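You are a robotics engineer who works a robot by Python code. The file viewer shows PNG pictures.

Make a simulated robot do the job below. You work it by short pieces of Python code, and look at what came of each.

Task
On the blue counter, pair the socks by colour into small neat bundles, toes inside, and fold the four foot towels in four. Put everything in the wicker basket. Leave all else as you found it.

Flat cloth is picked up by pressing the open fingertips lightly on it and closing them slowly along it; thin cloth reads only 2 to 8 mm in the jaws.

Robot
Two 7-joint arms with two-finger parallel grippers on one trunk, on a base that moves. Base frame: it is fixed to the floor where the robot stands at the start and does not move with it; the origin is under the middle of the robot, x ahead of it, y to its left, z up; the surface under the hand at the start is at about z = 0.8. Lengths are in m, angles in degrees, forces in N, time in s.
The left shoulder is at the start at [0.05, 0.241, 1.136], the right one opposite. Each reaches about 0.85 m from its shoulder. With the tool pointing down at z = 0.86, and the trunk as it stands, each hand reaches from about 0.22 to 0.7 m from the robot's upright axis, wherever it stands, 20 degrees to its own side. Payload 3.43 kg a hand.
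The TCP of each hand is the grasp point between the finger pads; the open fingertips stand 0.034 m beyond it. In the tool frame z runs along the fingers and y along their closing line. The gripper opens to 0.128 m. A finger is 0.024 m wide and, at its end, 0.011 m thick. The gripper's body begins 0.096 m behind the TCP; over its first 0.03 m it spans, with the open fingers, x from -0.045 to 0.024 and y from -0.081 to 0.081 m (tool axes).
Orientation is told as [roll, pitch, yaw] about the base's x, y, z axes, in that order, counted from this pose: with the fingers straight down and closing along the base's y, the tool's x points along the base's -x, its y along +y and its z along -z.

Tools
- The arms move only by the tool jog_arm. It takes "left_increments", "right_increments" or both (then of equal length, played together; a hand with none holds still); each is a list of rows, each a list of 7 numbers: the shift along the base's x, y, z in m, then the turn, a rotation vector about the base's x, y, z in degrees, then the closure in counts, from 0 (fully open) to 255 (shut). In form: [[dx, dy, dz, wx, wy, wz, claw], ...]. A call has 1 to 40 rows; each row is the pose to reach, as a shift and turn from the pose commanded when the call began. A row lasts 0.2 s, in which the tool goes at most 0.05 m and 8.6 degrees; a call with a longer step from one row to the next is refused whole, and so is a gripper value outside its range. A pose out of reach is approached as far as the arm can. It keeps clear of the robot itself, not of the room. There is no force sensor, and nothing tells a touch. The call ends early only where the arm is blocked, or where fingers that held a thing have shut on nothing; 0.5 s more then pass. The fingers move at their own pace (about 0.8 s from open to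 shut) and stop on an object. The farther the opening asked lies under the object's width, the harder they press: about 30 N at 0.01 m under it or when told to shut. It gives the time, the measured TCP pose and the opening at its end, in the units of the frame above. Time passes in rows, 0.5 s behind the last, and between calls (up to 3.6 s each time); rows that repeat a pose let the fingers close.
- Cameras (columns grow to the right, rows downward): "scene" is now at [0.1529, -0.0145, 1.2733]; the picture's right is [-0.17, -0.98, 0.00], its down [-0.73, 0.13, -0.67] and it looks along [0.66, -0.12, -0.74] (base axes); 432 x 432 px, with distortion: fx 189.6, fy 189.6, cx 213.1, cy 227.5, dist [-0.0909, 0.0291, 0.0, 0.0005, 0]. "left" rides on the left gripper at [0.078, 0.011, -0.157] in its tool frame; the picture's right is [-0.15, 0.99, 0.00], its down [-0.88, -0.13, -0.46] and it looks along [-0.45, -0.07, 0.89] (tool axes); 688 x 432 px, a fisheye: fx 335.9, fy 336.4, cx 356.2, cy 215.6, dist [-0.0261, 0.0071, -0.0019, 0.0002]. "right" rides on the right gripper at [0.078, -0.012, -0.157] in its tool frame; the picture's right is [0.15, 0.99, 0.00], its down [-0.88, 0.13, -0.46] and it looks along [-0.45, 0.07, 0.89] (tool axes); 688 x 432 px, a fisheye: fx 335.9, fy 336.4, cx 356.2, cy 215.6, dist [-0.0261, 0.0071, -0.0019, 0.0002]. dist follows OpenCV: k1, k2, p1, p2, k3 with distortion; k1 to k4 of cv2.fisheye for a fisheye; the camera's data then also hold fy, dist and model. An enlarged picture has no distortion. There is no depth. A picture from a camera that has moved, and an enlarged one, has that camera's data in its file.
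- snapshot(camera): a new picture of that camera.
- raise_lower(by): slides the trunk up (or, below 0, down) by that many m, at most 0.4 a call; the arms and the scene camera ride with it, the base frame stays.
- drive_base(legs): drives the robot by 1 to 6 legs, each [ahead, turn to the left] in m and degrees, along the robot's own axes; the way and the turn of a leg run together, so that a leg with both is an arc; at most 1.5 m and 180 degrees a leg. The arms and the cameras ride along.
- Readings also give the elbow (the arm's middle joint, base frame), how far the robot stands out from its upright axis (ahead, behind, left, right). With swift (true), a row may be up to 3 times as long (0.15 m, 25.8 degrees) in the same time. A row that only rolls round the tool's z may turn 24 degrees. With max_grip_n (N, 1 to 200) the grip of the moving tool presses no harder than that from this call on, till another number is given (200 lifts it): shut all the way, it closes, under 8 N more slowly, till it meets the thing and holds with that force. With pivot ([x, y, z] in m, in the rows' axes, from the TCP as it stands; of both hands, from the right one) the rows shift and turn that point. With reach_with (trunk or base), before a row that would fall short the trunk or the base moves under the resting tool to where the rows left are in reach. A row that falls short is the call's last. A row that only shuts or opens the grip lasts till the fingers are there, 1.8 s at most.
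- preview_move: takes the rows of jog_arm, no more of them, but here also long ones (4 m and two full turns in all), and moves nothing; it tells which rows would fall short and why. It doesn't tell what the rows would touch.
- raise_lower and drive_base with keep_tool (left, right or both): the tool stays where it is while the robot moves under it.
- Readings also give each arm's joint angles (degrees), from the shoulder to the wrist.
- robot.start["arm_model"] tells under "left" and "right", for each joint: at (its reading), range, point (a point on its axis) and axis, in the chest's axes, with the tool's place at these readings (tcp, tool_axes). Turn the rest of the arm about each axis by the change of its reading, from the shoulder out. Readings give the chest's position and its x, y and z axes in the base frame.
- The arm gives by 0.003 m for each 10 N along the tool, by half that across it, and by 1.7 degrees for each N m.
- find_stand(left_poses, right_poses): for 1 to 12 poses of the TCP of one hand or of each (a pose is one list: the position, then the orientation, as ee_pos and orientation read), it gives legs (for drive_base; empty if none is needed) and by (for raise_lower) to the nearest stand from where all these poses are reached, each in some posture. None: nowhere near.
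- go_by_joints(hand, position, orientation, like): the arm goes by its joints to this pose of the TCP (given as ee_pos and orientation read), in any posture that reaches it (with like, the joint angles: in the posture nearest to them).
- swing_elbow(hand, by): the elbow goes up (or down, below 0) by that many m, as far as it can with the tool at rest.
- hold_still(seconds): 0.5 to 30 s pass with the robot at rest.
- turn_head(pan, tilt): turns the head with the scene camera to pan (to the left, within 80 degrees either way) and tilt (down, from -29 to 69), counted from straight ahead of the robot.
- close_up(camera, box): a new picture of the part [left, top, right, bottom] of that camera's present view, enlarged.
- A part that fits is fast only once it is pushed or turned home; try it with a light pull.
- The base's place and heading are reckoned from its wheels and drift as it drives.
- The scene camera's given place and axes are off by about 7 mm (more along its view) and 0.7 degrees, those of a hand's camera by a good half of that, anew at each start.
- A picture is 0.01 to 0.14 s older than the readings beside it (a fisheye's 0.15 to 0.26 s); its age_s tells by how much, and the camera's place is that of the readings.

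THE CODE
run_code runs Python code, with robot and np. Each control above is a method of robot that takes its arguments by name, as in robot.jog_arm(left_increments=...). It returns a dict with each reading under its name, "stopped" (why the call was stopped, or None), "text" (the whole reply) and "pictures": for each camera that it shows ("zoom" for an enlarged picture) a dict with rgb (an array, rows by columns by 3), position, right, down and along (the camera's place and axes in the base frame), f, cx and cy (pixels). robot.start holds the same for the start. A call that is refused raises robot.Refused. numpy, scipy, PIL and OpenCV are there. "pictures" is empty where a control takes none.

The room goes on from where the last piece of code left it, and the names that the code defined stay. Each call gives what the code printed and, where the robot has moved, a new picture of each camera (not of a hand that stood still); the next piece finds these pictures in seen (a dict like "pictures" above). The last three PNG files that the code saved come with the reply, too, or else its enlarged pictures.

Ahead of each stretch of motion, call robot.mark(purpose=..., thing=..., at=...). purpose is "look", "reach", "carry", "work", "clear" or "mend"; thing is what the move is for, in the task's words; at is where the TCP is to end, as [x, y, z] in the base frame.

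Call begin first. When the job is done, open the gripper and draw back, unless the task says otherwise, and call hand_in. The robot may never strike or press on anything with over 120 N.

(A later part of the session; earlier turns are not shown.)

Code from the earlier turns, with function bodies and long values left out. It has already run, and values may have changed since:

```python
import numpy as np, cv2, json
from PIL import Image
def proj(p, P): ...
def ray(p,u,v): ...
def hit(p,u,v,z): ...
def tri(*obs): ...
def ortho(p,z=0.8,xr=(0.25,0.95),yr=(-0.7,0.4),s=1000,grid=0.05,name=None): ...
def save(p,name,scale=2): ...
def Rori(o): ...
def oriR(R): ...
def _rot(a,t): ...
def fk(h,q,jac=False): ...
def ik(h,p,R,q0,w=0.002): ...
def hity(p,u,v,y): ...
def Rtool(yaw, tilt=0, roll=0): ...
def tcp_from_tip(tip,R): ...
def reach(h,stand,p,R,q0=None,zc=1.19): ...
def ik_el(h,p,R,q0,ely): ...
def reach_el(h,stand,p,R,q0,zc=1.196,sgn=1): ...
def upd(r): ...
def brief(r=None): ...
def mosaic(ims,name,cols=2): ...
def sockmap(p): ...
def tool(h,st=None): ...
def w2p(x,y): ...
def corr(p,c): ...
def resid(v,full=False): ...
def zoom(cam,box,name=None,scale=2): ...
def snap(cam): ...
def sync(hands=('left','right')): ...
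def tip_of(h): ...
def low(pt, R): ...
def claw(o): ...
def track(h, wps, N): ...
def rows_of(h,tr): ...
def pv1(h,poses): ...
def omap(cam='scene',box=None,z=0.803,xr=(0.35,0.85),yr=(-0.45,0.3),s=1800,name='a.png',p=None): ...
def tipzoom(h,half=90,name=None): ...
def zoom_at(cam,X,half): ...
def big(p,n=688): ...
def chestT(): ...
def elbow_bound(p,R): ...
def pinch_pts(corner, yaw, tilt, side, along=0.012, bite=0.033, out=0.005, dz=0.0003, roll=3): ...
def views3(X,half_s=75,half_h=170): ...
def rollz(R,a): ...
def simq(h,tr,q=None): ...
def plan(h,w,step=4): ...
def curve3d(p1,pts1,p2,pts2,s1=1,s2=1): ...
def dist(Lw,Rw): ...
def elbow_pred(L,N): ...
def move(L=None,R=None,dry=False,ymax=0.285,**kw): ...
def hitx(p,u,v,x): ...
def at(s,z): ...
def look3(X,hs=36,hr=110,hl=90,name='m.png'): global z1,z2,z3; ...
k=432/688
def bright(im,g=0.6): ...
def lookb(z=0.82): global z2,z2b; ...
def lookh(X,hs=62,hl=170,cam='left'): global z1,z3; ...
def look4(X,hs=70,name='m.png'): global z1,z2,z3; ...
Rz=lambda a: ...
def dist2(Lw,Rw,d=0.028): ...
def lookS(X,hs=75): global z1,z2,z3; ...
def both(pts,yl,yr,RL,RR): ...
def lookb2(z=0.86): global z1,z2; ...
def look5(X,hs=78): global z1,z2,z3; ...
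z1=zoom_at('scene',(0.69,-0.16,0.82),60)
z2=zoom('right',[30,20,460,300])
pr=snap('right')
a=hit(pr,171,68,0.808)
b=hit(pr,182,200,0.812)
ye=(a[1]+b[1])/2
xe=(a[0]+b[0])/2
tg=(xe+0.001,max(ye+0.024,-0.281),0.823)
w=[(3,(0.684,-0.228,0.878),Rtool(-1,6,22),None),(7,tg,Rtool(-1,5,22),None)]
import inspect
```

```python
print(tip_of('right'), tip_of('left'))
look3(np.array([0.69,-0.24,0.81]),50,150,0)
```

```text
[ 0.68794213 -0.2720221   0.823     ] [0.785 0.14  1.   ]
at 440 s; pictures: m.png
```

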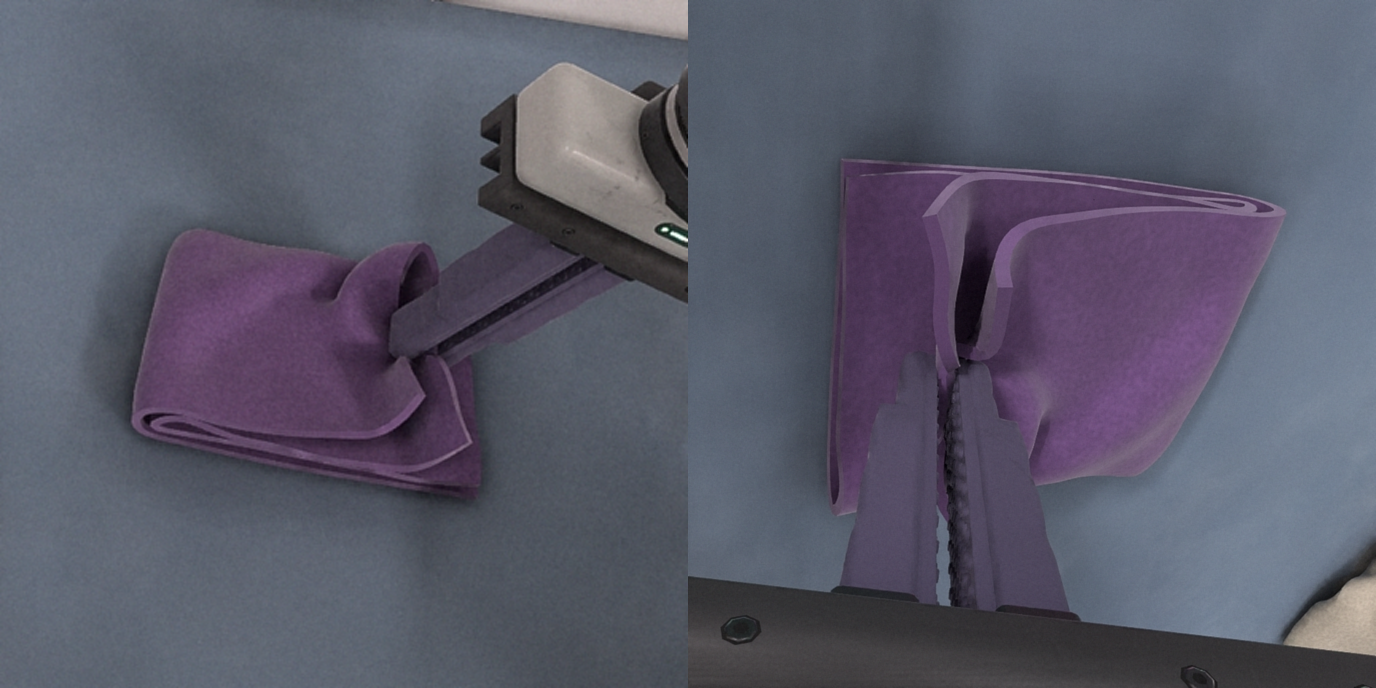

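```python
x=0.688
w=[(1,np.array([x,-0.277,0.822]),Rtool(-1,5,22),None),(4,np.array([x,-0.277,0.822]),Rtool(-1,5,21),0.020),(8,np.array([x,-0.308,0.826]),Rtool(-1,5,10),0.020),(11,np.array([x,-0.305,0.875]),Rtool(-1,5,5),0.02)]
plan('right',w,2)
```

```text
right 2 [58, 57, -70, 100, 81, -65, 52] [ 0.466 -0.601  1.103]
  right 4 [58, 57, -71, 100, 81, -66, 53] [ 0.468 -0.6    1.103]
  right 6 [61, 56, -72, 100, 78, -71, 55] [ 0.474 -0.596  1.108]
  right 8 [63, 55, -73, 101, 75, -76, 57] [ 0.48  -0.591  1.112]
  right 10 [68, 53, -73, 102, 76, -84, 60] [ 0.491 -0.583  1.125]
  right 11 [70, 52, -73, 102, 76, -87, 61] [ 0.497 -0.578  1.129]
  step 0.023 2.8 every row is in reach
at 440 s; pictures: scene
```

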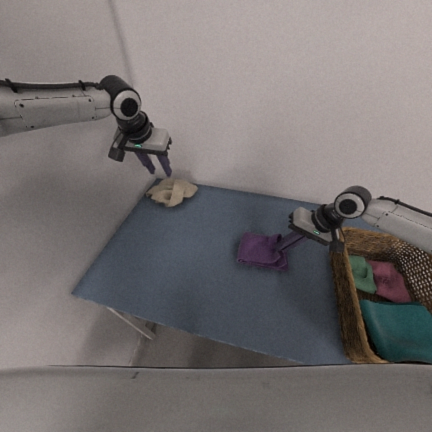

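```python
robot.mark(purpose='clear',thing='purple foot towel',at=[x,-0.305,0.875])
r=move(R=w)
look3(np.array([0.69,-0.23,0.81]),50,150,0)
```

```text
right tip [ 0.6878 -0.3048  0.8759] err mm [-0.3  0.3  0.9] 0.2 deg open 0.0202 elbow [0.498, -0.578, 1.132] q [70, 52, -74, 102, 76, -86, 61]
t 442.9 chest [0.16, -0.1642, 1.1955]
at 443 s; pictures: scene, right, m.png
```

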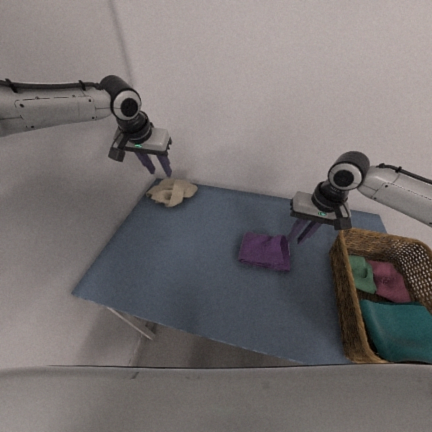

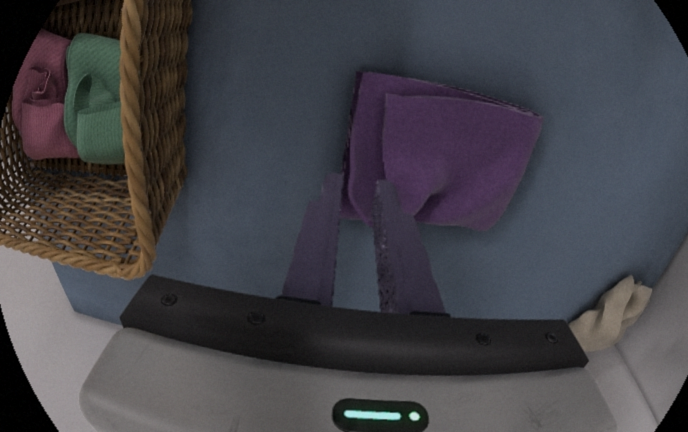

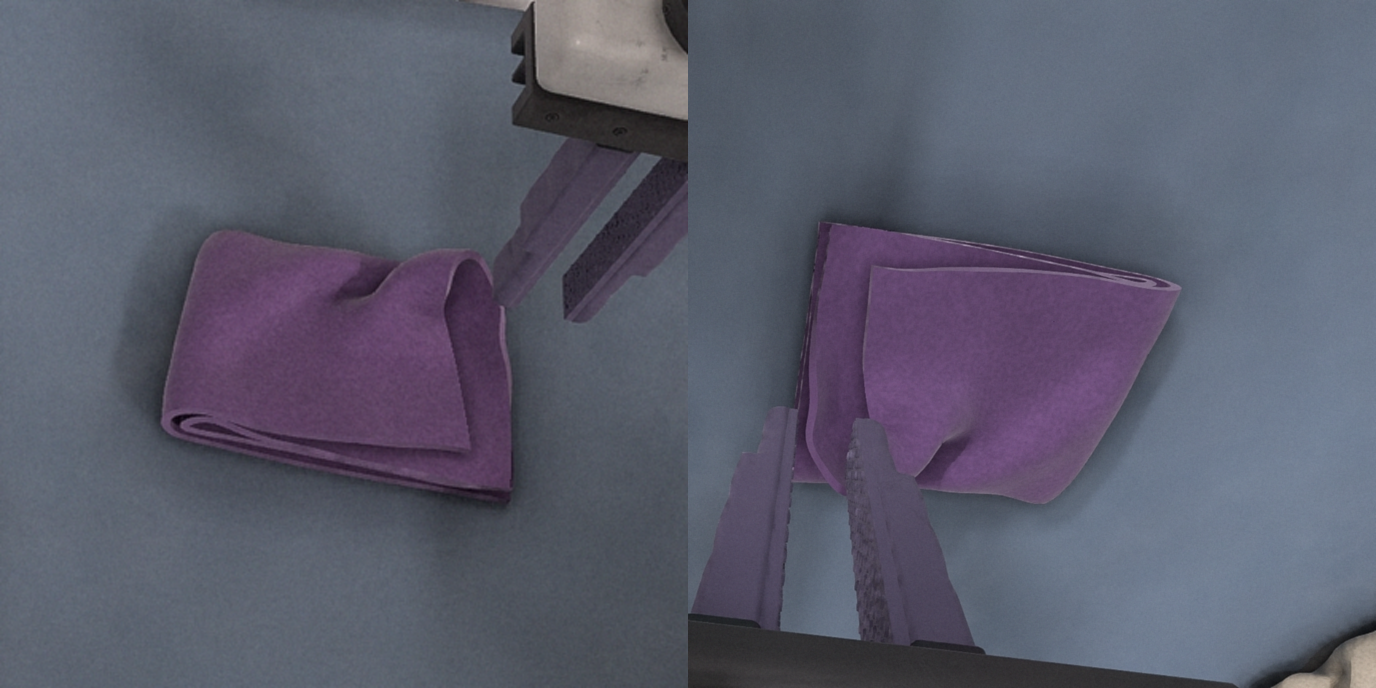

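```python
print(k, z1['rgb'].shape, z2['rgb'].shape)
k1=z1['rgb'].shape[1]/688; k2=z2['rgb'].shape[1]/688
for nm,a,b in [('near crease',(163,422),(1181-688,288)),('far crease',(215,231),(1045-688,503)),('near bottom end',(510,500),(820-688,222)),('top near corner',(469,450),(871-688,266))]:
    print(nm, tri(z1,np.array(a)*k1,z2,np.array(b)*k2) if False else '', hit(z1,a[0]*k1,a[1]*k1,0.812), hit(z2,b[0]*k2,b[1]*k2,0.812))
```

```text
0.627906976744186 (432, 432, 3) (688, 688, 3)
near crease  [ 0.62478138 -0.14706339  0.812     ] [ 0.6268472  -0.14187016  0.812     ]
far crease  [ 0.74871427 -0.16147744  0.812     ] [ 0.74931639 -0.16162626  0.812     ]
near bottom end  [ 0.61536649 -0.30833155  0.812     ] [ 0.62061516 -0.30938247  0.812     ]
top near corner  [ 0.63830281 -0.29092755  0.812     ] [ 0.63488881 -0.28530868  0.812     ]
at 443 s; pictures: none, as the robot has not moved
```

```python
for nm,a,b in [('near crease',(163,422),(1181-688,288)),('far crease',(215,231),(1045-688,503)),('near bottom end',(510,500),(820-688,222)),('top near corner',(469,450),(871-688,266))]:
    print(nm, tri((z1,a[0]*k1,a[1]*k1),(z2,b[0],b[1])))
zs=zoom('scene',[325,215,432,370]); 
im=bright(zs['rgb']); im=cv2.resize(im,None,fx=688/im.shape[0],fy=688/im.shape[0],interpolation=cv2.INTER_CUBIC)
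o=bright(ortho(z2,0.815,(0.58,0.80),(-0.34,-0.12),3127,0.02))
Image.fromarray(np.hstack([im[:688],o[:688]])).save('m.png')
```

```text
near crease (array([ 0.62465596, -0.14615318,  0.81552784]), [0.0019137457383922238, 0.0019137457383920193])
far crease (array([ 0.74933438, -0.1614724 ,  0.81159226]), [0.00021456828361227705, 0.00021456828361207704])
near bottom end (array([ 0.62053714, -0.30972928,  0.80512899]), [0.0014155212538589624, 0.0014155212538587525])
top near corner (array([ 0.63258288, -0.28762824,  0.82177639]), [0.0005515859611759989, 0.0005515859611759248])
at 443 s; pictures: m.png
```

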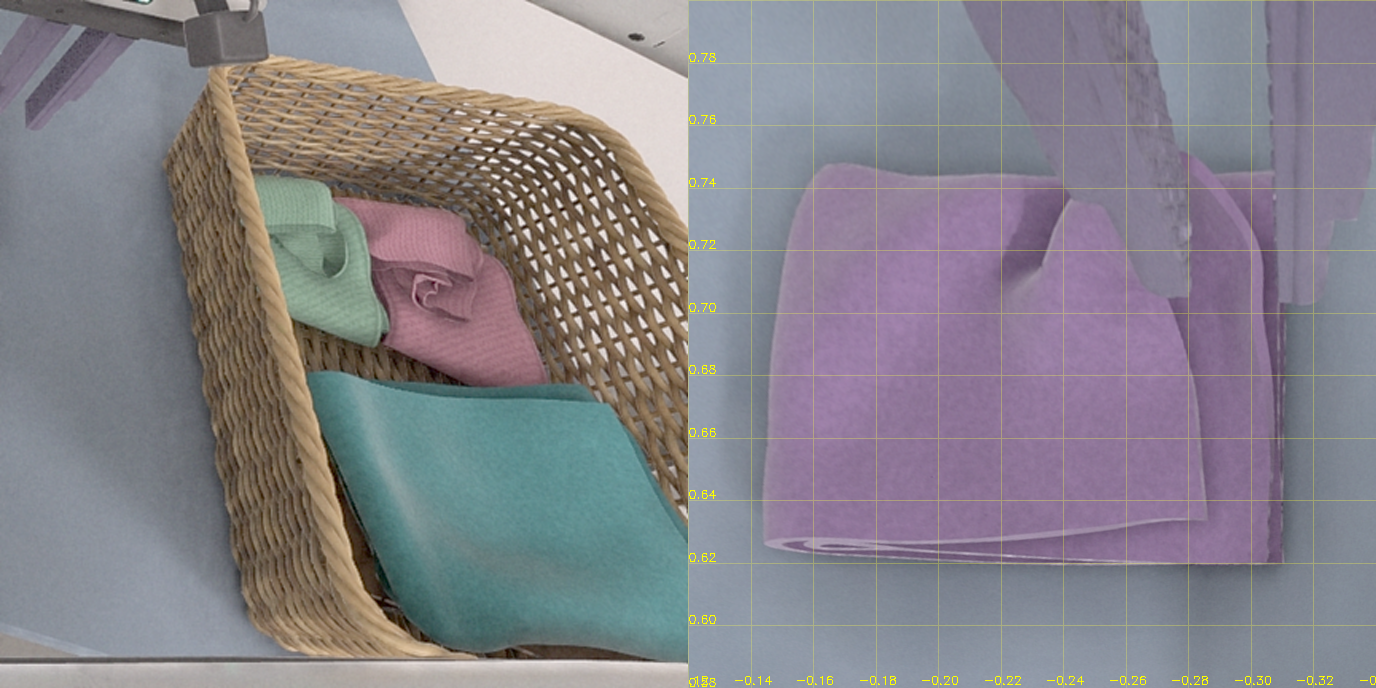

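```python
za=zoom('scene',[345,245,420,320]); zb=zoom('right',[0,10,170,180])
mosaic([bright(big(za)),bright(zb['rgb'])],'m.png'); print(za['rgb'].shape, zb['rgb'].shape)
```

```text
(432, 432, 3) (688, 688, 3)
at 443 s; pictures: m.png
```

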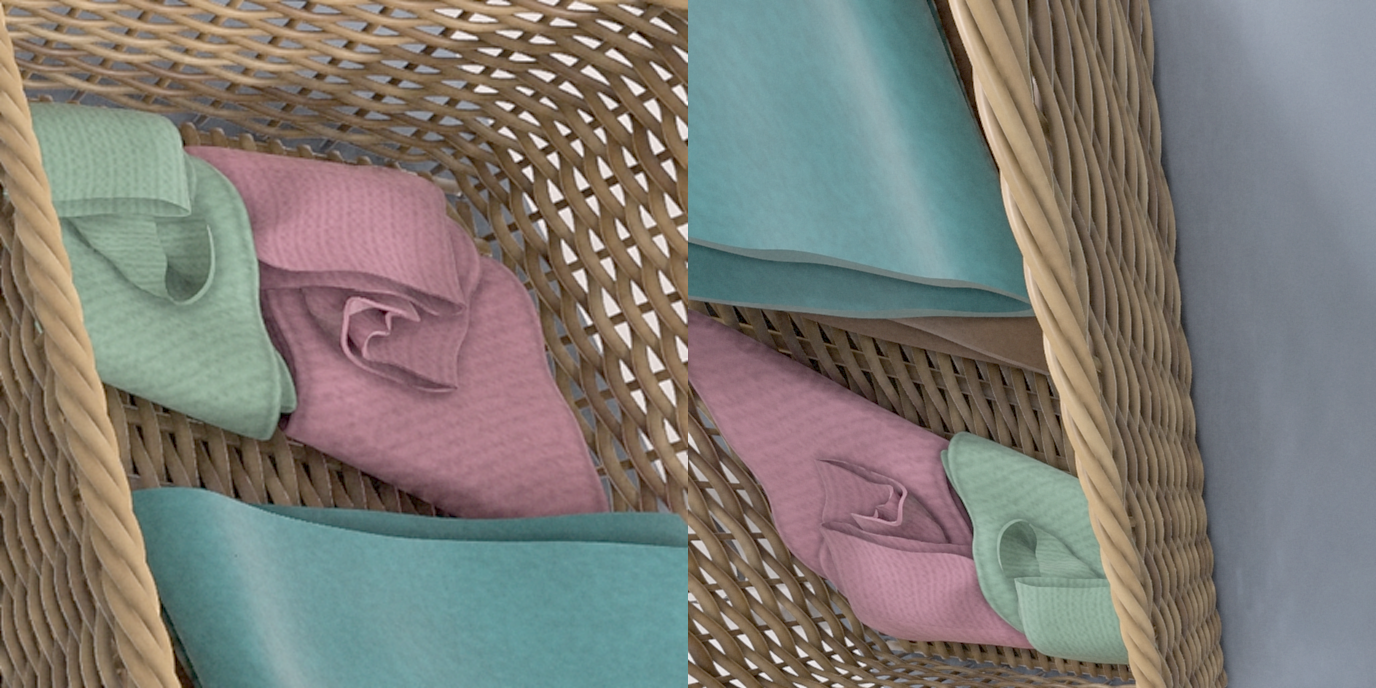

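```python
c0,c1,Rp,op=pinch_pts((0.686,-0.148),-4,2,+1,along=0,bite=0.054,out=0.010,dz=0.008,roll=10); c1=c1+np.array([0,0.006,0.001])
print(c0,c1,op); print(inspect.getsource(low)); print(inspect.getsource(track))
w=[(5,c0+np.array([0,-0.012,0.06]),Rtool(-4,2,-6),op),(8,c0+np.array([0,0,0.012]),Rp,op),(10,c0,Rp,op)]
plan('right',w,2)
for tp,Rr in [((0.66,-0.43,1.07),Rtool(-4,2,10)),((0.643,-0.62,1.07),Rtool(-4,2,12)),((0.643,-0.62,0.97),Rtool(-4,2,8)),((0.643,-0.515,0.875),Rtool(-4,2,-10)),((0.49,-0.62,1.07),Rtool(-4,2,12))]:
    print(tp, pv1('right',np.array(tp),Rr))
```

```text
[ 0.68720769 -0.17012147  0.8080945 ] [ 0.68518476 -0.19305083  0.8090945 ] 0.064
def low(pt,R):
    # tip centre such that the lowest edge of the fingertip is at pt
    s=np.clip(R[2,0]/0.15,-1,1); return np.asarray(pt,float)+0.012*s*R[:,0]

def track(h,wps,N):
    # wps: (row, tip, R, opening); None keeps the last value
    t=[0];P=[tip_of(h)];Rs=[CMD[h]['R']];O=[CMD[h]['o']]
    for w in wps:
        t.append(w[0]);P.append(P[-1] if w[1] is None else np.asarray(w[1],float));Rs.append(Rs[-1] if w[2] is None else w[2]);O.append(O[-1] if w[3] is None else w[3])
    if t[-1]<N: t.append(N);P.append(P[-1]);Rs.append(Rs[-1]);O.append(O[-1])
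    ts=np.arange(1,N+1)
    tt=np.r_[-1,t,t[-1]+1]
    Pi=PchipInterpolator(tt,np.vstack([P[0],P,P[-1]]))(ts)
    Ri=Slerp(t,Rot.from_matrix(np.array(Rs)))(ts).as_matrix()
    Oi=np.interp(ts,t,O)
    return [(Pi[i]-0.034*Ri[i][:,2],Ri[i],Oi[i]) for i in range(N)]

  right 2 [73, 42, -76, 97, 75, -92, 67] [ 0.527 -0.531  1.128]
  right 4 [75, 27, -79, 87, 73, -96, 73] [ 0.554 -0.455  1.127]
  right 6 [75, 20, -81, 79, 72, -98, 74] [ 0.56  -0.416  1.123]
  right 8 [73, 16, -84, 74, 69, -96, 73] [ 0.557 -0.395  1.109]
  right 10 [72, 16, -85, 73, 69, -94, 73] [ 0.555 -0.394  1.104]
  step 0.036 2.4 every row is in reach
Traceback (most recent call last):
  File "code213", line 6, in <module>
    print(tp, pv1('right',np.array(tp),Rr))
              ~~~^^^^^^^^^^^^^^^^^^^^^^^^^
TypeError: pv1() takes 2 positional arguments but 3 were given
at 443 s; pictures: scene
```

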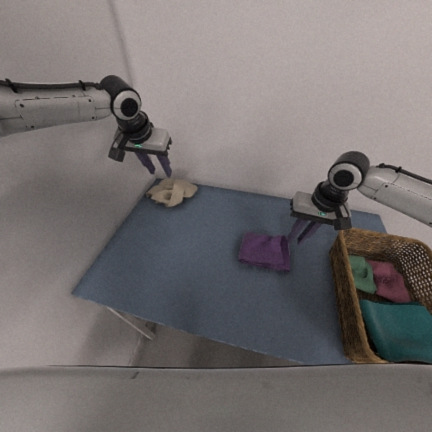

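```python
robot.mark(purpose='reach',thing='purple foot towel',at=(c1-0.034*Rp[:,2]).round(3).tolist())
w=[(5,c0+np.array([0,-0.012,0.06]),Rtool(-4,2,-6),op),(8,c0+np.array([0,0,0.012]),Rp,op),(10,c0,Rp,op),(11,c0,Rp,op),(17,c1,Rp,0.0),(19,c1,Rp,0.0)]
r=move(R=w)
look3(np.array([0.69,-0.22,0.82]),50,150,0)
```

```text
right tip [ 0.6852 -0.1908  0.814 ] err mm [-0.   2.3  4.9] 0.3 deg open 0.0144 elbow [0.554, -0.415, 1.104] q [72, 20, -83, 77, 68, -96, 72]
t 447.3 chest [0.1591, -0.1641, 1.1955]
at 447 s; pictures: scene, right, m.png
```

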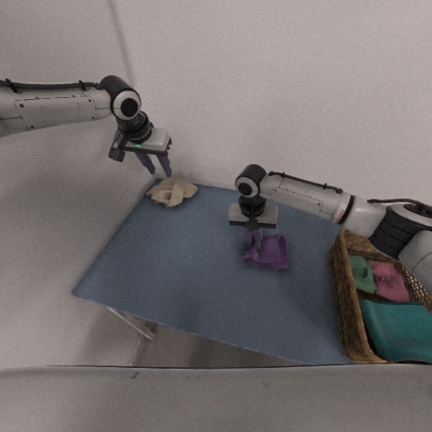

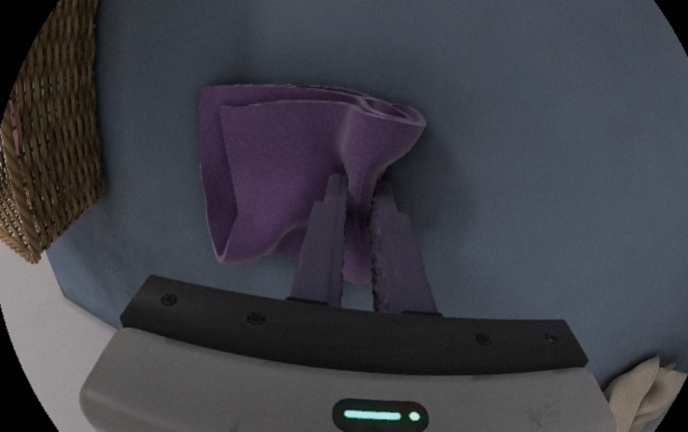

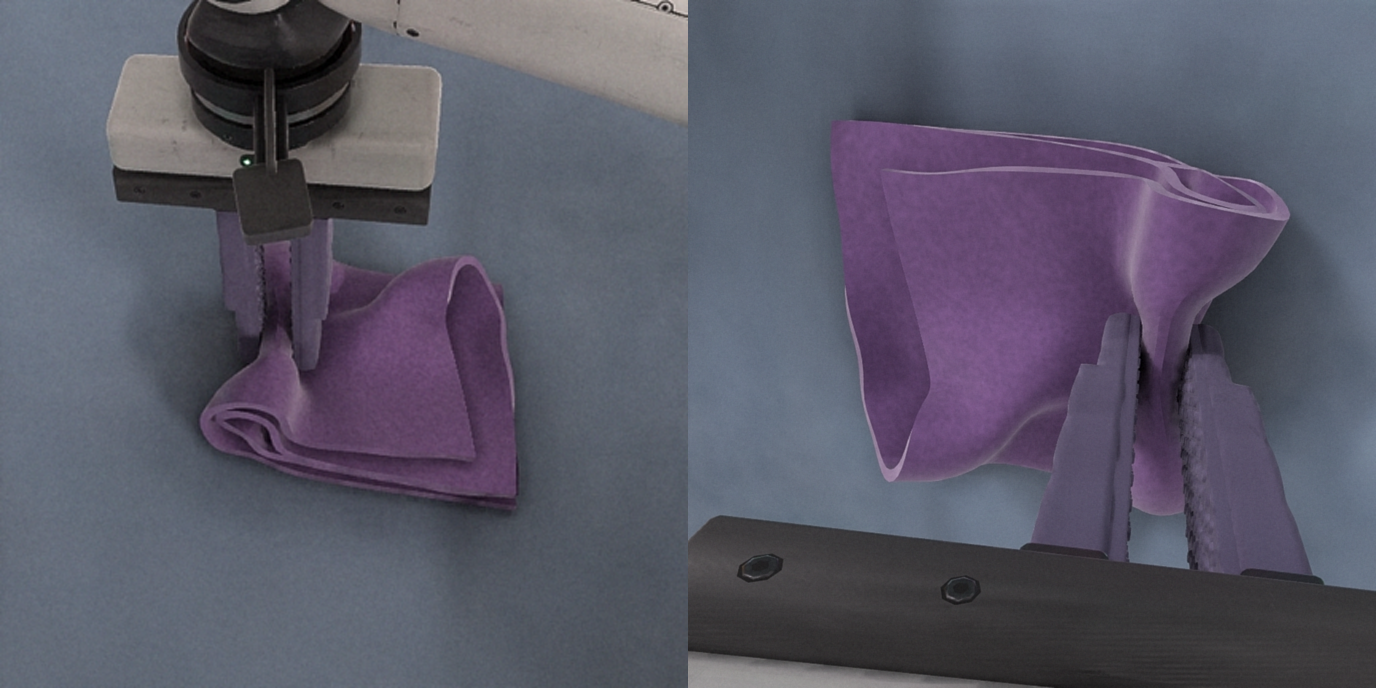

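```python
w=[(3,np.array([0.684,-0.215,0.875]),Rtool(-4,2,-5),None),(6,np.array([0.678,-0.255,0.975]),Rtool(-4,2,4),None),(10,np.array([0.662,-0.35,1.07]),Rtool(-4,2,14),None),(15,np.array([0.645,-0.52,1.075]),Rtool(-4,2,16),None),(19,np.array([0.640,-0.60,1.03]),Rtool(-4,2,12),None)]
plan('right',w,2)
```

```text
right 2 [73, 26, -80, 84, 71, -96, 73] [ 0.552 -0.447  1.116]
  right 4 [77, 33, -75, 92, 77, -99, 72] [ 0.547 -0.486  1.138]
  right 6 [80, 42, -68, 98, 84, -102, 70] [ 0.533 -0.529  1.162]
  right 8 [83, 51, -62, 101, 92, -105, 66] [ 0.51  -0.571  1.181]
  right 10 [84, 61, -56, 102, 99, -105, 60] [ 0.473 -0.613  1.189]
  right 12 [82, 71, -54, 101, 102, -106, 50] [ 0.431 -0.648  1.191]
  right 14 [80, 80, -53, 97, 104, -107, 37] [ 0.389 -0.671  1.196]
  right 16 [79, 85, -54, 91, 103, -107, 28] [ 0.366 -0.681  1.199]
  right 18 [76, 89, -56, 89, 102, -104, 19] [ 0.345 -0.688  1.201]
  right 19 [75, 89, -57, 88, 101, -103, 18] [ 0.343 -0.689  1.201]
  step 0.039 3.0 every row is in reach
at 447 s; pictures: scene
```

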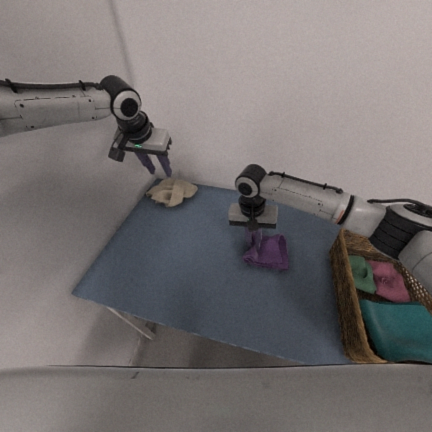

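```python
robot.mark(purpose='carry',thing='purple foot towel',at=[0.64,-0.52,0.91])
w=[(3,np.array([0.684,-0.215,0.875]),Rtool(-4,2,-5),None),(6,np.array([0.678,-0.255,0.975]),Rtool(-4,2,4),None),(9,np.array([0.668,-0.30,1.045]),Rtool(-4,2,11),None)]
r=move(R=w)
look3(np.array([0.668,-0.30,0.97]),60,150,0)
```

```text
right tip [ 0.6682 -0.2993  1.0454] err mm [0.1 0.8 0.4] 0.2 deg open 0.013 elbow [0.504, -0.58, 1.189] q [86, 53, -63, 102, 95, -103, 66]
t 449.6 chest [0.1602, -0.1641, 1.1951]
at 450 s; pictures: scene, right, m.png
```

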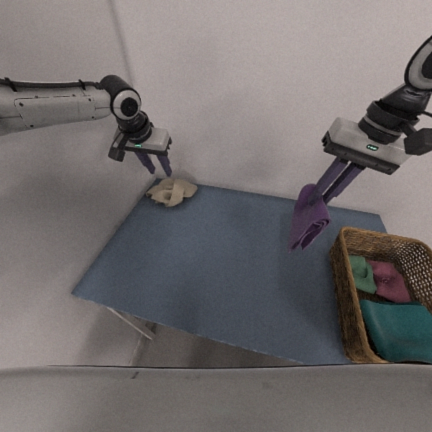

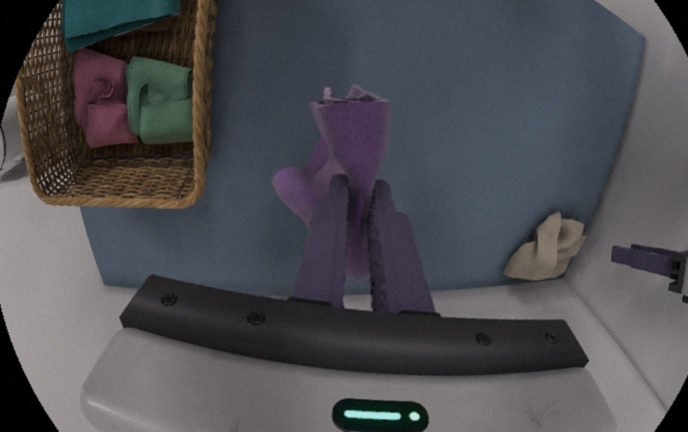

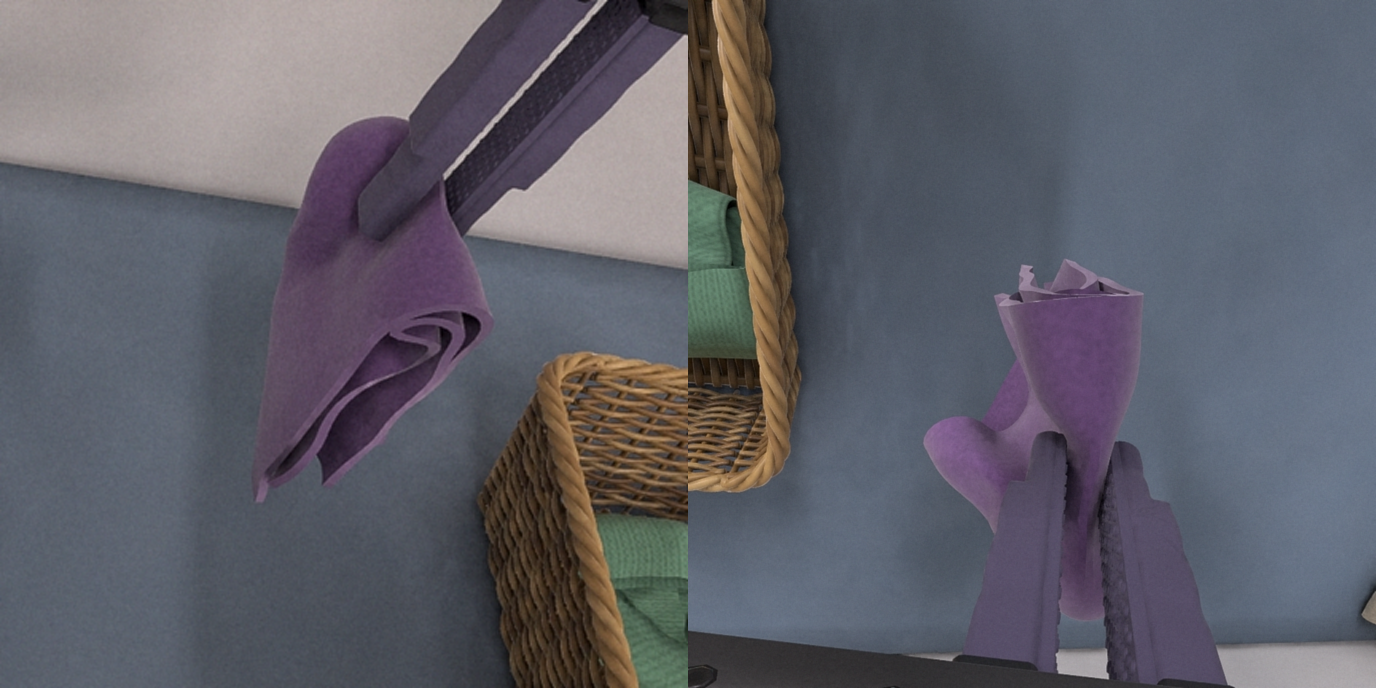

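```python
for y_ in(-0.275,-0.285,-0.295,-0.305): print(y_,hity(z1,260*k,498*k,y_),hity(z1,325*k,484*k,y_-0.015),hity(z1,490*k,320*k,y_-0.015))
print(tri((z1,260*k,498*k),(z2,1068-688,262)), tri((z1,325*k,484*k),(z2,1025-688,266)))
pr=zoom('right',[10,0,240,230]); 
mosaic([bright(cv2.resize(ortho(pr,0.835,(0.48,0.78),(-0.71,-0.41),2293,0.02),(688,688))),bright(pr['rgb'])],'m.png')
```

```text
-0.275 [ 0.60251898 -0.275       0.9262039 ] [ 0.58767048 -0.29        0.96489382] [ 0.55926073 -0.29        1.10194668]
-0.285 [ 0.62309558 -0.285       0.8978148 ] [ 0.60541517 -0.3         0.94153956] [ 0.57524546 -0.3         1.08708274]
-0.295 [ 0.64367219 -0.295       0.8694257 ] [ 0.62315987 -0.31        0.91818529] [ 0.59123019 -0.31        1.07221879]
-0.305 [ 0.66424879 -0.305       0.84103659] [ 0.64090456 -0.32        0.89483103] [ 0.60721492 -0.32        1.05735485]
(array([ 0.62055716, -0.28319559,  0.90194356]), [0.0005505332318122049, 0.0005505332318123014]) (array([ 0.62073597, -0.30787899,  0.92209505]), [0.0006856683192330226, 0.0006856683192329843])
at 452 s; pictures: m.png
```

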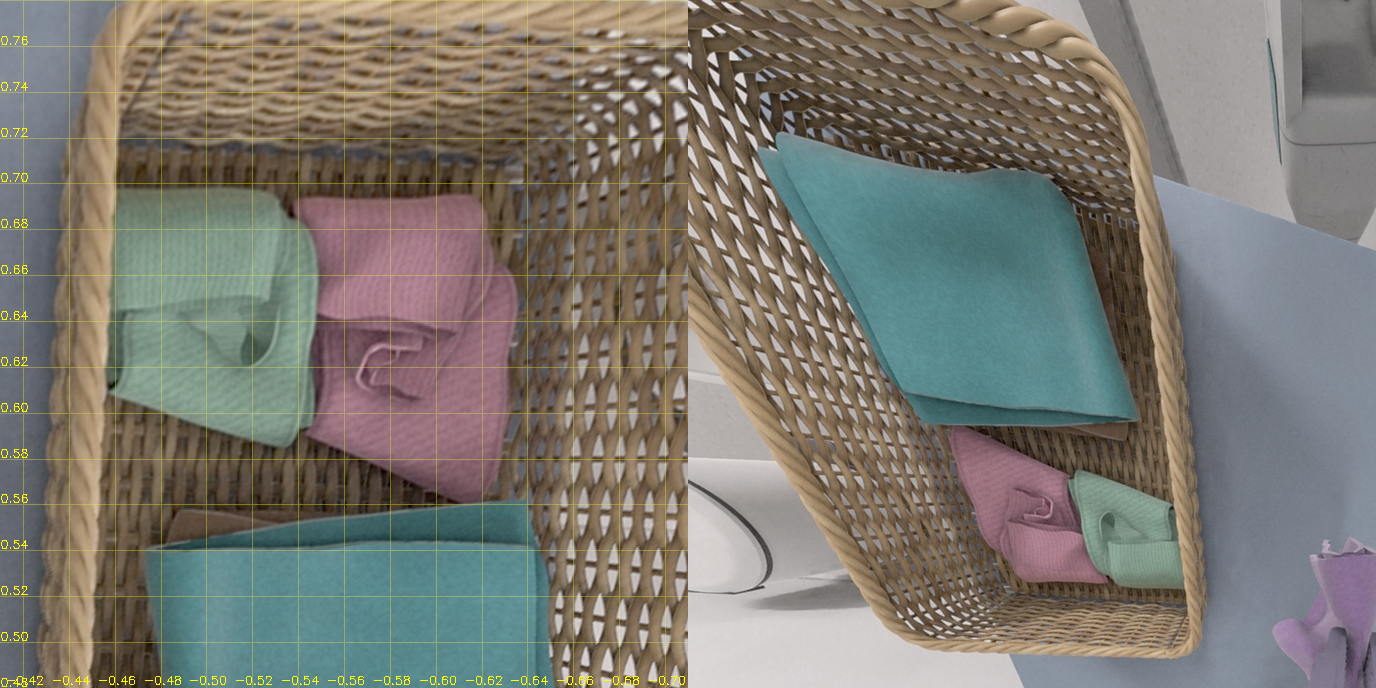

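```python
w=[(3,np.array([0.660,-0.36,1.08]),Rtool(-4,2,14),None),(7,np.array([0.645,-0.51,1.08]),Rtool(-3,2,14),None),(11,np.array([0.633,-0.612,1.04]),Rtool(-2,2,8),None),(14,np.array([0.631,-0.620,0.995]),Rtool(-2,2,4),None)]
plan('right',w,2)
r=move(R=w)
def lookb3():
    global z1,z2
    z1=zoom('scene',[330,205,432,320]); z2=zoom('right',[200,10,520,330])
    mosaic([bright(big(z1)),bright(z2['rgb'])],'m.png')
lookb3()
```

```text
right 2 [87, 58, -60, 102, 99, -105, 62] [ 0.485 -0.603  1.196]
  right 4 [86, 67, -58, 102, 102, -106, 54] [ 0.449 -0.635  1.197]
  right 6 [85, 77, -56, 98, 104, -108, 41] [ 0.403 -0.665  1.198]
  right 8 [84, 83, -57, 93, 102, -110, 29] [ 0.374 -0.678  1.201]
  right 10 [82, 88, -58, 90, 99, -108, 19] [ 0.35  -0.687  1.201]
  right 12 [79, 91, -61, 91, 97, -104, 16] [ 0.338 -0.69   1.202]
  right 14 [76, 92, -64, 94, 95, -99, 17] [ 0.332 -0.692  1.202]
  step 0.042 1.5 every row is in reach
right tip [ 0.6313 -0.6192  0.9956] err mm [0.3 0.8 0.6] 0.1 deg open 0.013 elbow [0.332, -0.692, 1.202] q [72, 92, -60, 94, 95, -99, 17]
t 455.7 chest [0.16, -0.1642, 1.1951]
at 456 s; pictures: scene, right, m.png
```

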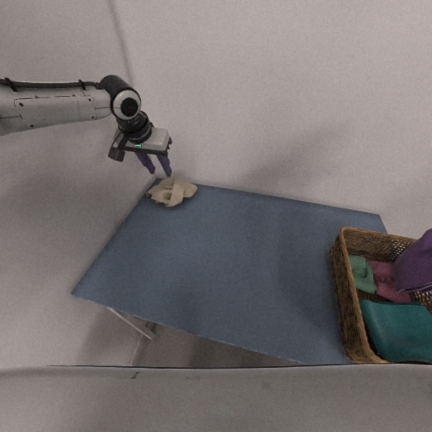

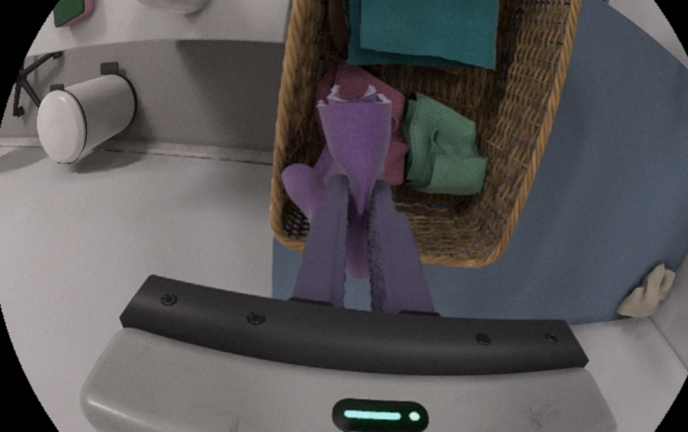

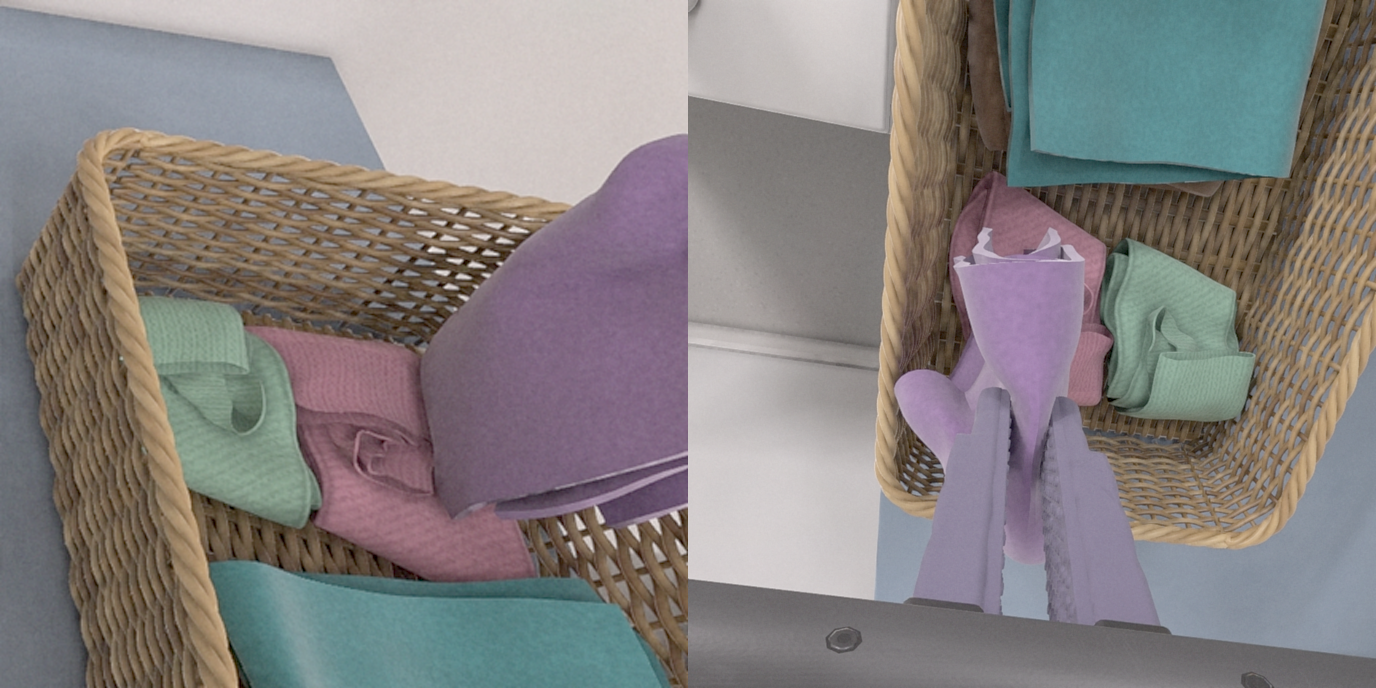

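```python
ky=z1['rgb'].shape[0]/688; kx=z1['rgb'].shape[1]/688; print(z1['rgb'].shape,z2['rgb'].shape)
print(tri((z1,455*kx,515*ky),(z2,1052-688,230)), tri((z1,607*kx,526*ky),(z2,987-688,230)))
print('green cuff corner',tri((z1,248*kx,372*ky),(z2,1156-688,352)),'green near corner',tri((z1,305*kx,526*ky),(z2,1127-688,239)))
```

```text
(432, 432, 3) (688, 688, 3)
(array([ 0.58295969, -0.59805626,  0.85122059]), [0.0019316742730011807, 0.001931674273001371]) (array([ 0.57996729, -0.63616095,  0.8766848 ]), [0.001992192441908705, 0.001992192441908641])
green cuff corner (array([ 0.64316584, -0.52454339,  0.85547743]), [8.60401397767718e-05, 8.604013977677933e-05]) green near corner (array([ 0.58249656, -0.549144  ,  0.82339793]), [0.0020555639372620326, 0.0020555639372621197])
at 456 s; pictures: none, as the robot has not moved
```

```python
w=[(3,np.array([0.631,-0.630,0.968]),Rtool(-2,2,2),None),(6,np.array([0.633,-0.604,0.945]),Rtool(-2,2,-2),None),(10,np.array([0.637,-0.548,0.908]),Rtool(-2,2,-8),None),(14,np.array([0.640,-0.508,0.880]),Rtool(-2,2,-12),None)]
plan('right',w,3)
r=move(R=w)
lookb3()
```

```text
right 3 [69, 93, -62, 95, 93, -94, 16] [ 0.328 -0.693  1.203]
  right 6 [67, 90, -64, 101, 88, -92, 24] [ 0.339 -0.69   1.197]
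  right 9 [66, 85, -66, 107, 81, -93, 35] [ 0.367 -0.681  1.183]
  right 12 [64, 77, -68, 110, 75, -94, 45] [ 0.399 -0.665  1.164]
  right 14 [64, 74, -69, 110, 72, -96, 48] [ 0.413 -0.657  1.156]
  step 0.019 1.5 every row is in reach
right tip [ 0.6398 -0.5066  0.8805] err mm [-0.3  1.3  0.5] 0.2 deg open 0.0126 elbow [0.414, -0.656, 1.16] q [66, 74, -72, 110, 73, -95, 49]
t 459.4 chest [0.16, -0.1643, 1.1954]
at 459 s; pictures: scene, right, m.png
```

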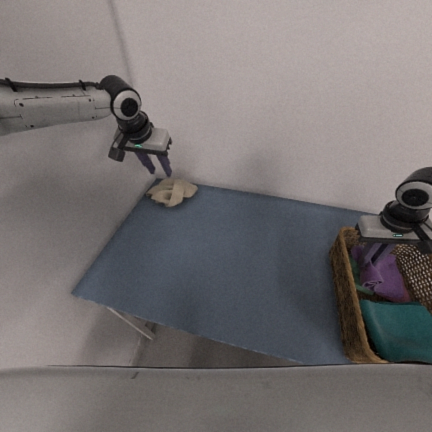

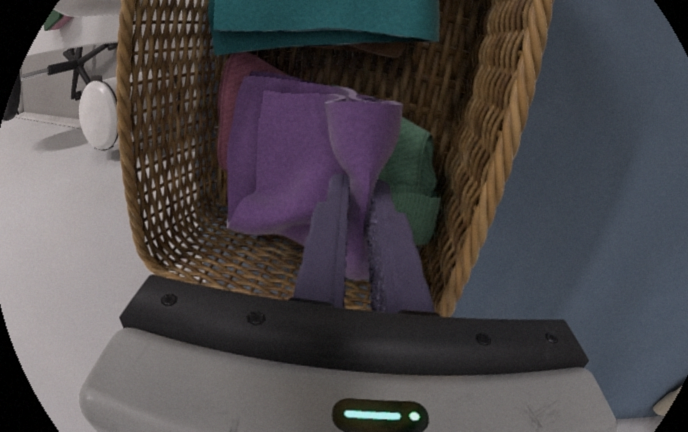

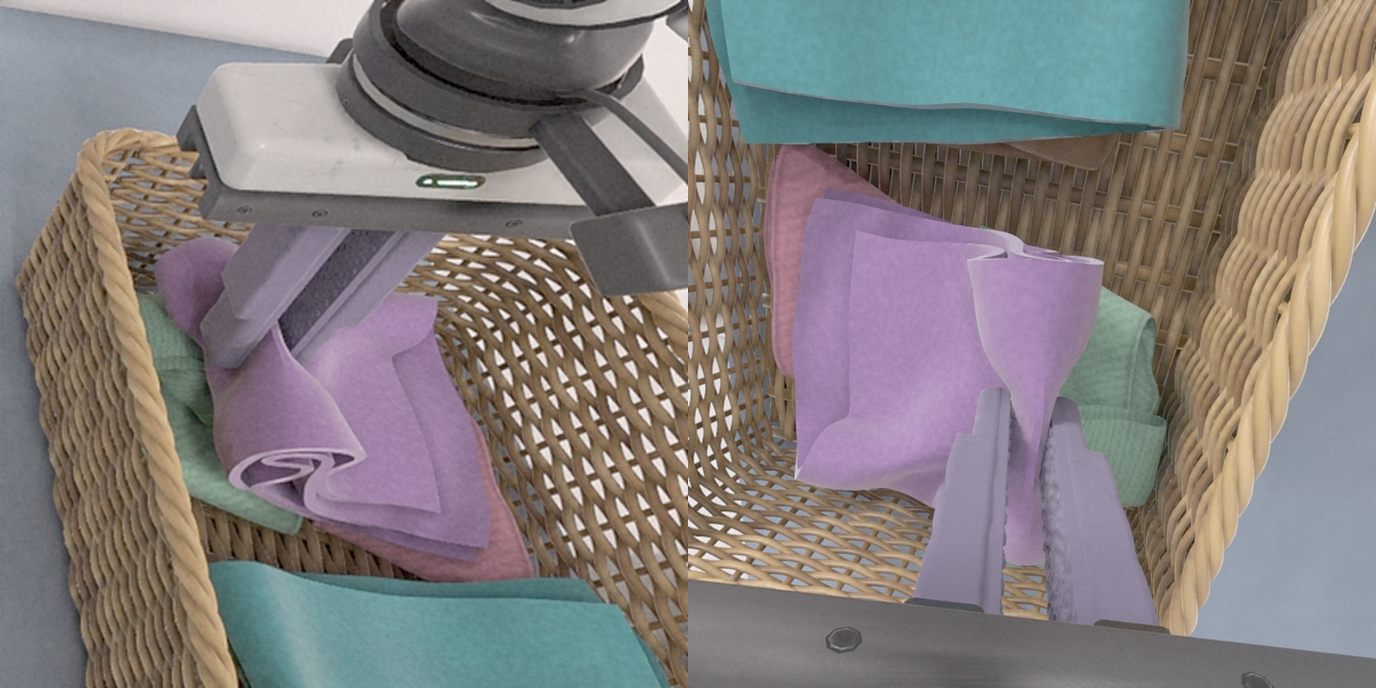

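```python
w=[(3,np.array([0.641,-0.487,0.877]),Rtool(-2,2,-15),None),(4,np.array([0.641,-0.487,0.877]),Rtool(-2,2,-15),None),(8,np.array([0.641,-0.493,0.879]),Rtool(-2,2,-9),0.052),(9,None,None,None)]
r=move(R=w)
lookb3()
```

```text
right tip [ 0.641  -0.4918  0.8791] err mm [0.1 1.1 0.1] 0.2 deg open 0.0518 elbow [0.415, -0.655, 1.158] q [66, 74, -71, 110, 75, -94, 49]
t 461.4 chest [0.16, -0.1643, 1.1954]
at 462 s; pictures: scene, right, m.png
```

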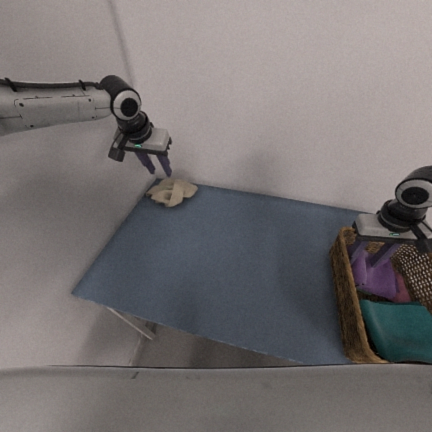

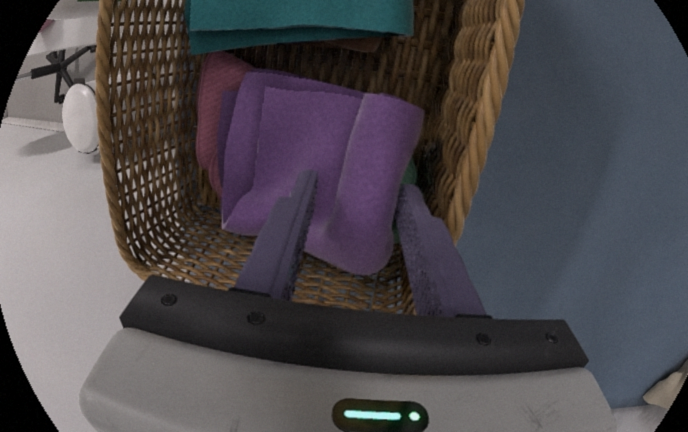

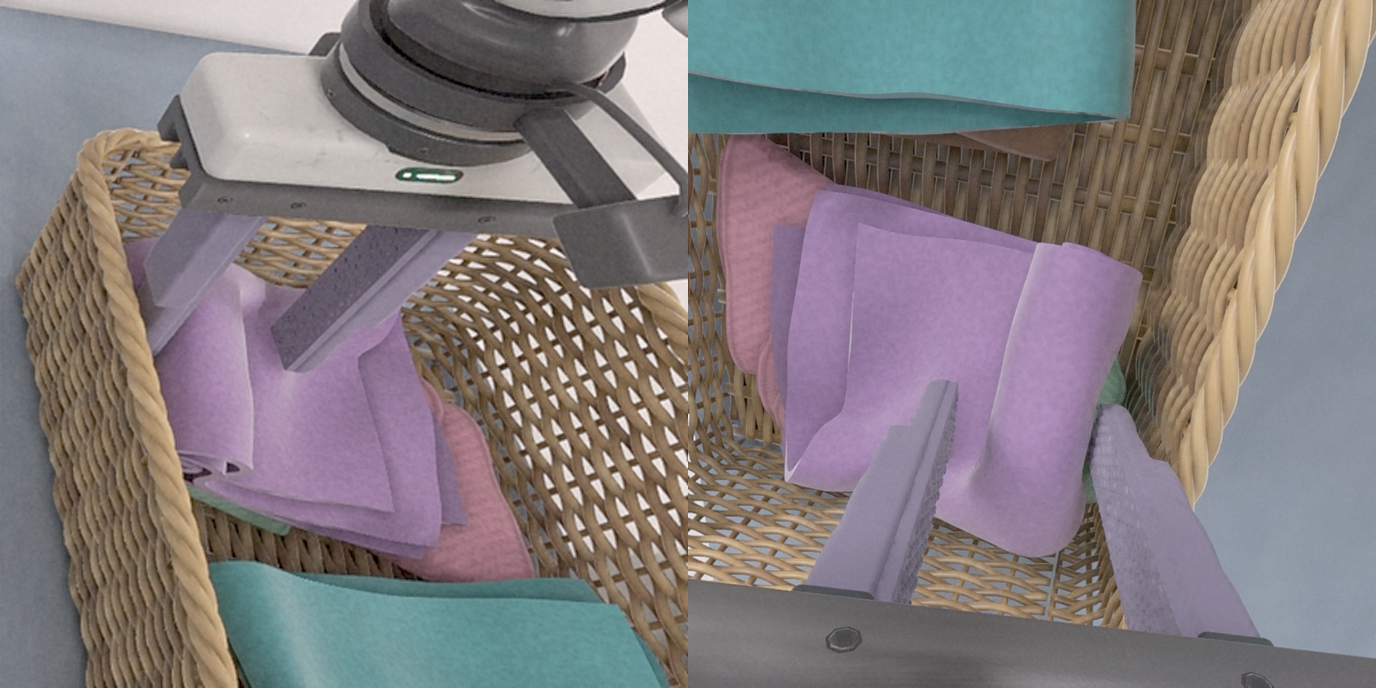

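```python
def T(a,b): 
    X,e=tri((z1,a[0]*kx,a[1]*ky),(z2,b[0]-688,b[1])); return X.round(3).tolist(),round(e[0],4)
print('top corner',T((391,512),(858,224)))
print('2nd corner',T((439,543),(817,191)))
print('3rd corner',T((424,560),(830,184)))
print('bottom corner',T((468,524),(774,225)))
print('tuck near end',T((253,471),(1036,243)))
za=zoom('scene',[352,265,392,305]); mosaic([bright(big(za)),bright(zoom('right',[300,60,440,200])['rgb'])],'m.png')
```

```text
top corner ([0.583, -0.57, 0.849], 0.002)
2nd corner ([0.574, -0.588, 0.845], 0.0026)
3rd corner ([0.572, -0.59, 0.831], 0.0032)
bottom corner ([0.59, -0.61, 0.84], 0.0029)
tuck near end ([0.579, -0.497, 0.871], 0.0005)
at 462 s; pictures: m.png
```

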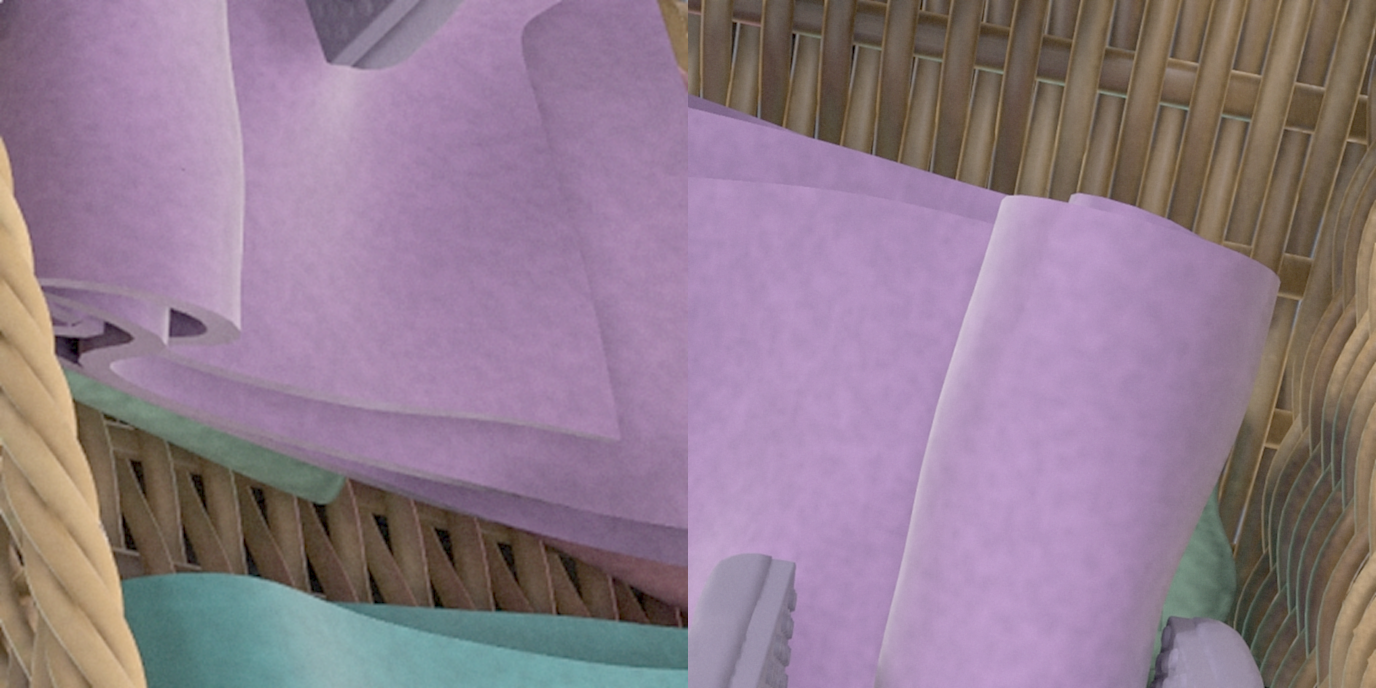

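```python
S=lambda L:[(a*kx,b*ky) for a,b in L]; Rr=lambda L:[(a-688,b) for a,b in L]
print('right edge of top layer'); print(curve3d(z1,S([(391,512),(385,470),(374,425),(362,385),(358,360),(372,342)]),z2,Rr([(858,224),(855,270),(851,320),(848,370),(843,400),(835,418),(818,438)])))
print('tuck'); print(curve3d(z1,S([(253,471),(252,430),(247,380),(243,330),(240,290)]),z2,Rr([(1036,243),(1018,290),(1003,340),(993,390),(987,440),(982,470)])))
```

```text
right edge of top layer
   (245.51162790697674, 321.48837209302326) [ 0.583 -0.57   0.849] 0.002
   (241.74418604651163, 295.1162790697675) [ 0.594 -0.562  0.865] 0.0001
   (234.8372093023256, 266.86046511627904) [ 0.615 -0.563  0.87 ] 0.0001
   (227.30232558139534, 241.74418604651163) [ 0.635 -0.563  0.872] 0.0
   (224.7906976744186, 226.04651162790697) [ 0.648 -0.565  0.874] 0.0
   (233.58139534883722, 214.74418604651163) [ 0.65  -0.563  0.887] 0.0001
[array([ 0.58325022, -0.56953149,  0.84907496]), array([ 0.59400067, -0.5621299 ,  0.86549101]), array([ 0.61486305, -0.56253355,  0.86978895]), array([ 0.63482673, -0.56317438,  0.87236338]), array([ 0.64822814, -0.56539298,  0.87387681]), array([ 0.65040977, -0.56349021,  0.88730758])]
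tuck
   (158.86046511627907, 295.74418604651163) [ 0.579 -0.497  0.871] 0.0005
   (158.2325581395349, 270.0) [ 0.598 -0.501  0.874] 0.0001
   (155.09302325581396, 238.6046511627907) [ 0.623 -0.504  0.878] 0.0
   (152.58139534883722, 207.2093023255814) [ 0.645 -0.504  0.888] 0.0001
   (150.69767441860466, 182.09302325581396) [ 0.658 -0.502  0.897] 0.0036
[array([ 0.57862043, -0.49722435,  0.87068281]), array([ 0.59804497, -0.50141409,  0.87386112]), array([ 0.62260402, -0.50437121,  0.87830229]), array([ 0.64479   , -0.50380039,  0.88797564]), array([ 0.65770237, -0.50233889,  0.89671279])]
at 462 s; pictures: none, as the robot has not moved
```

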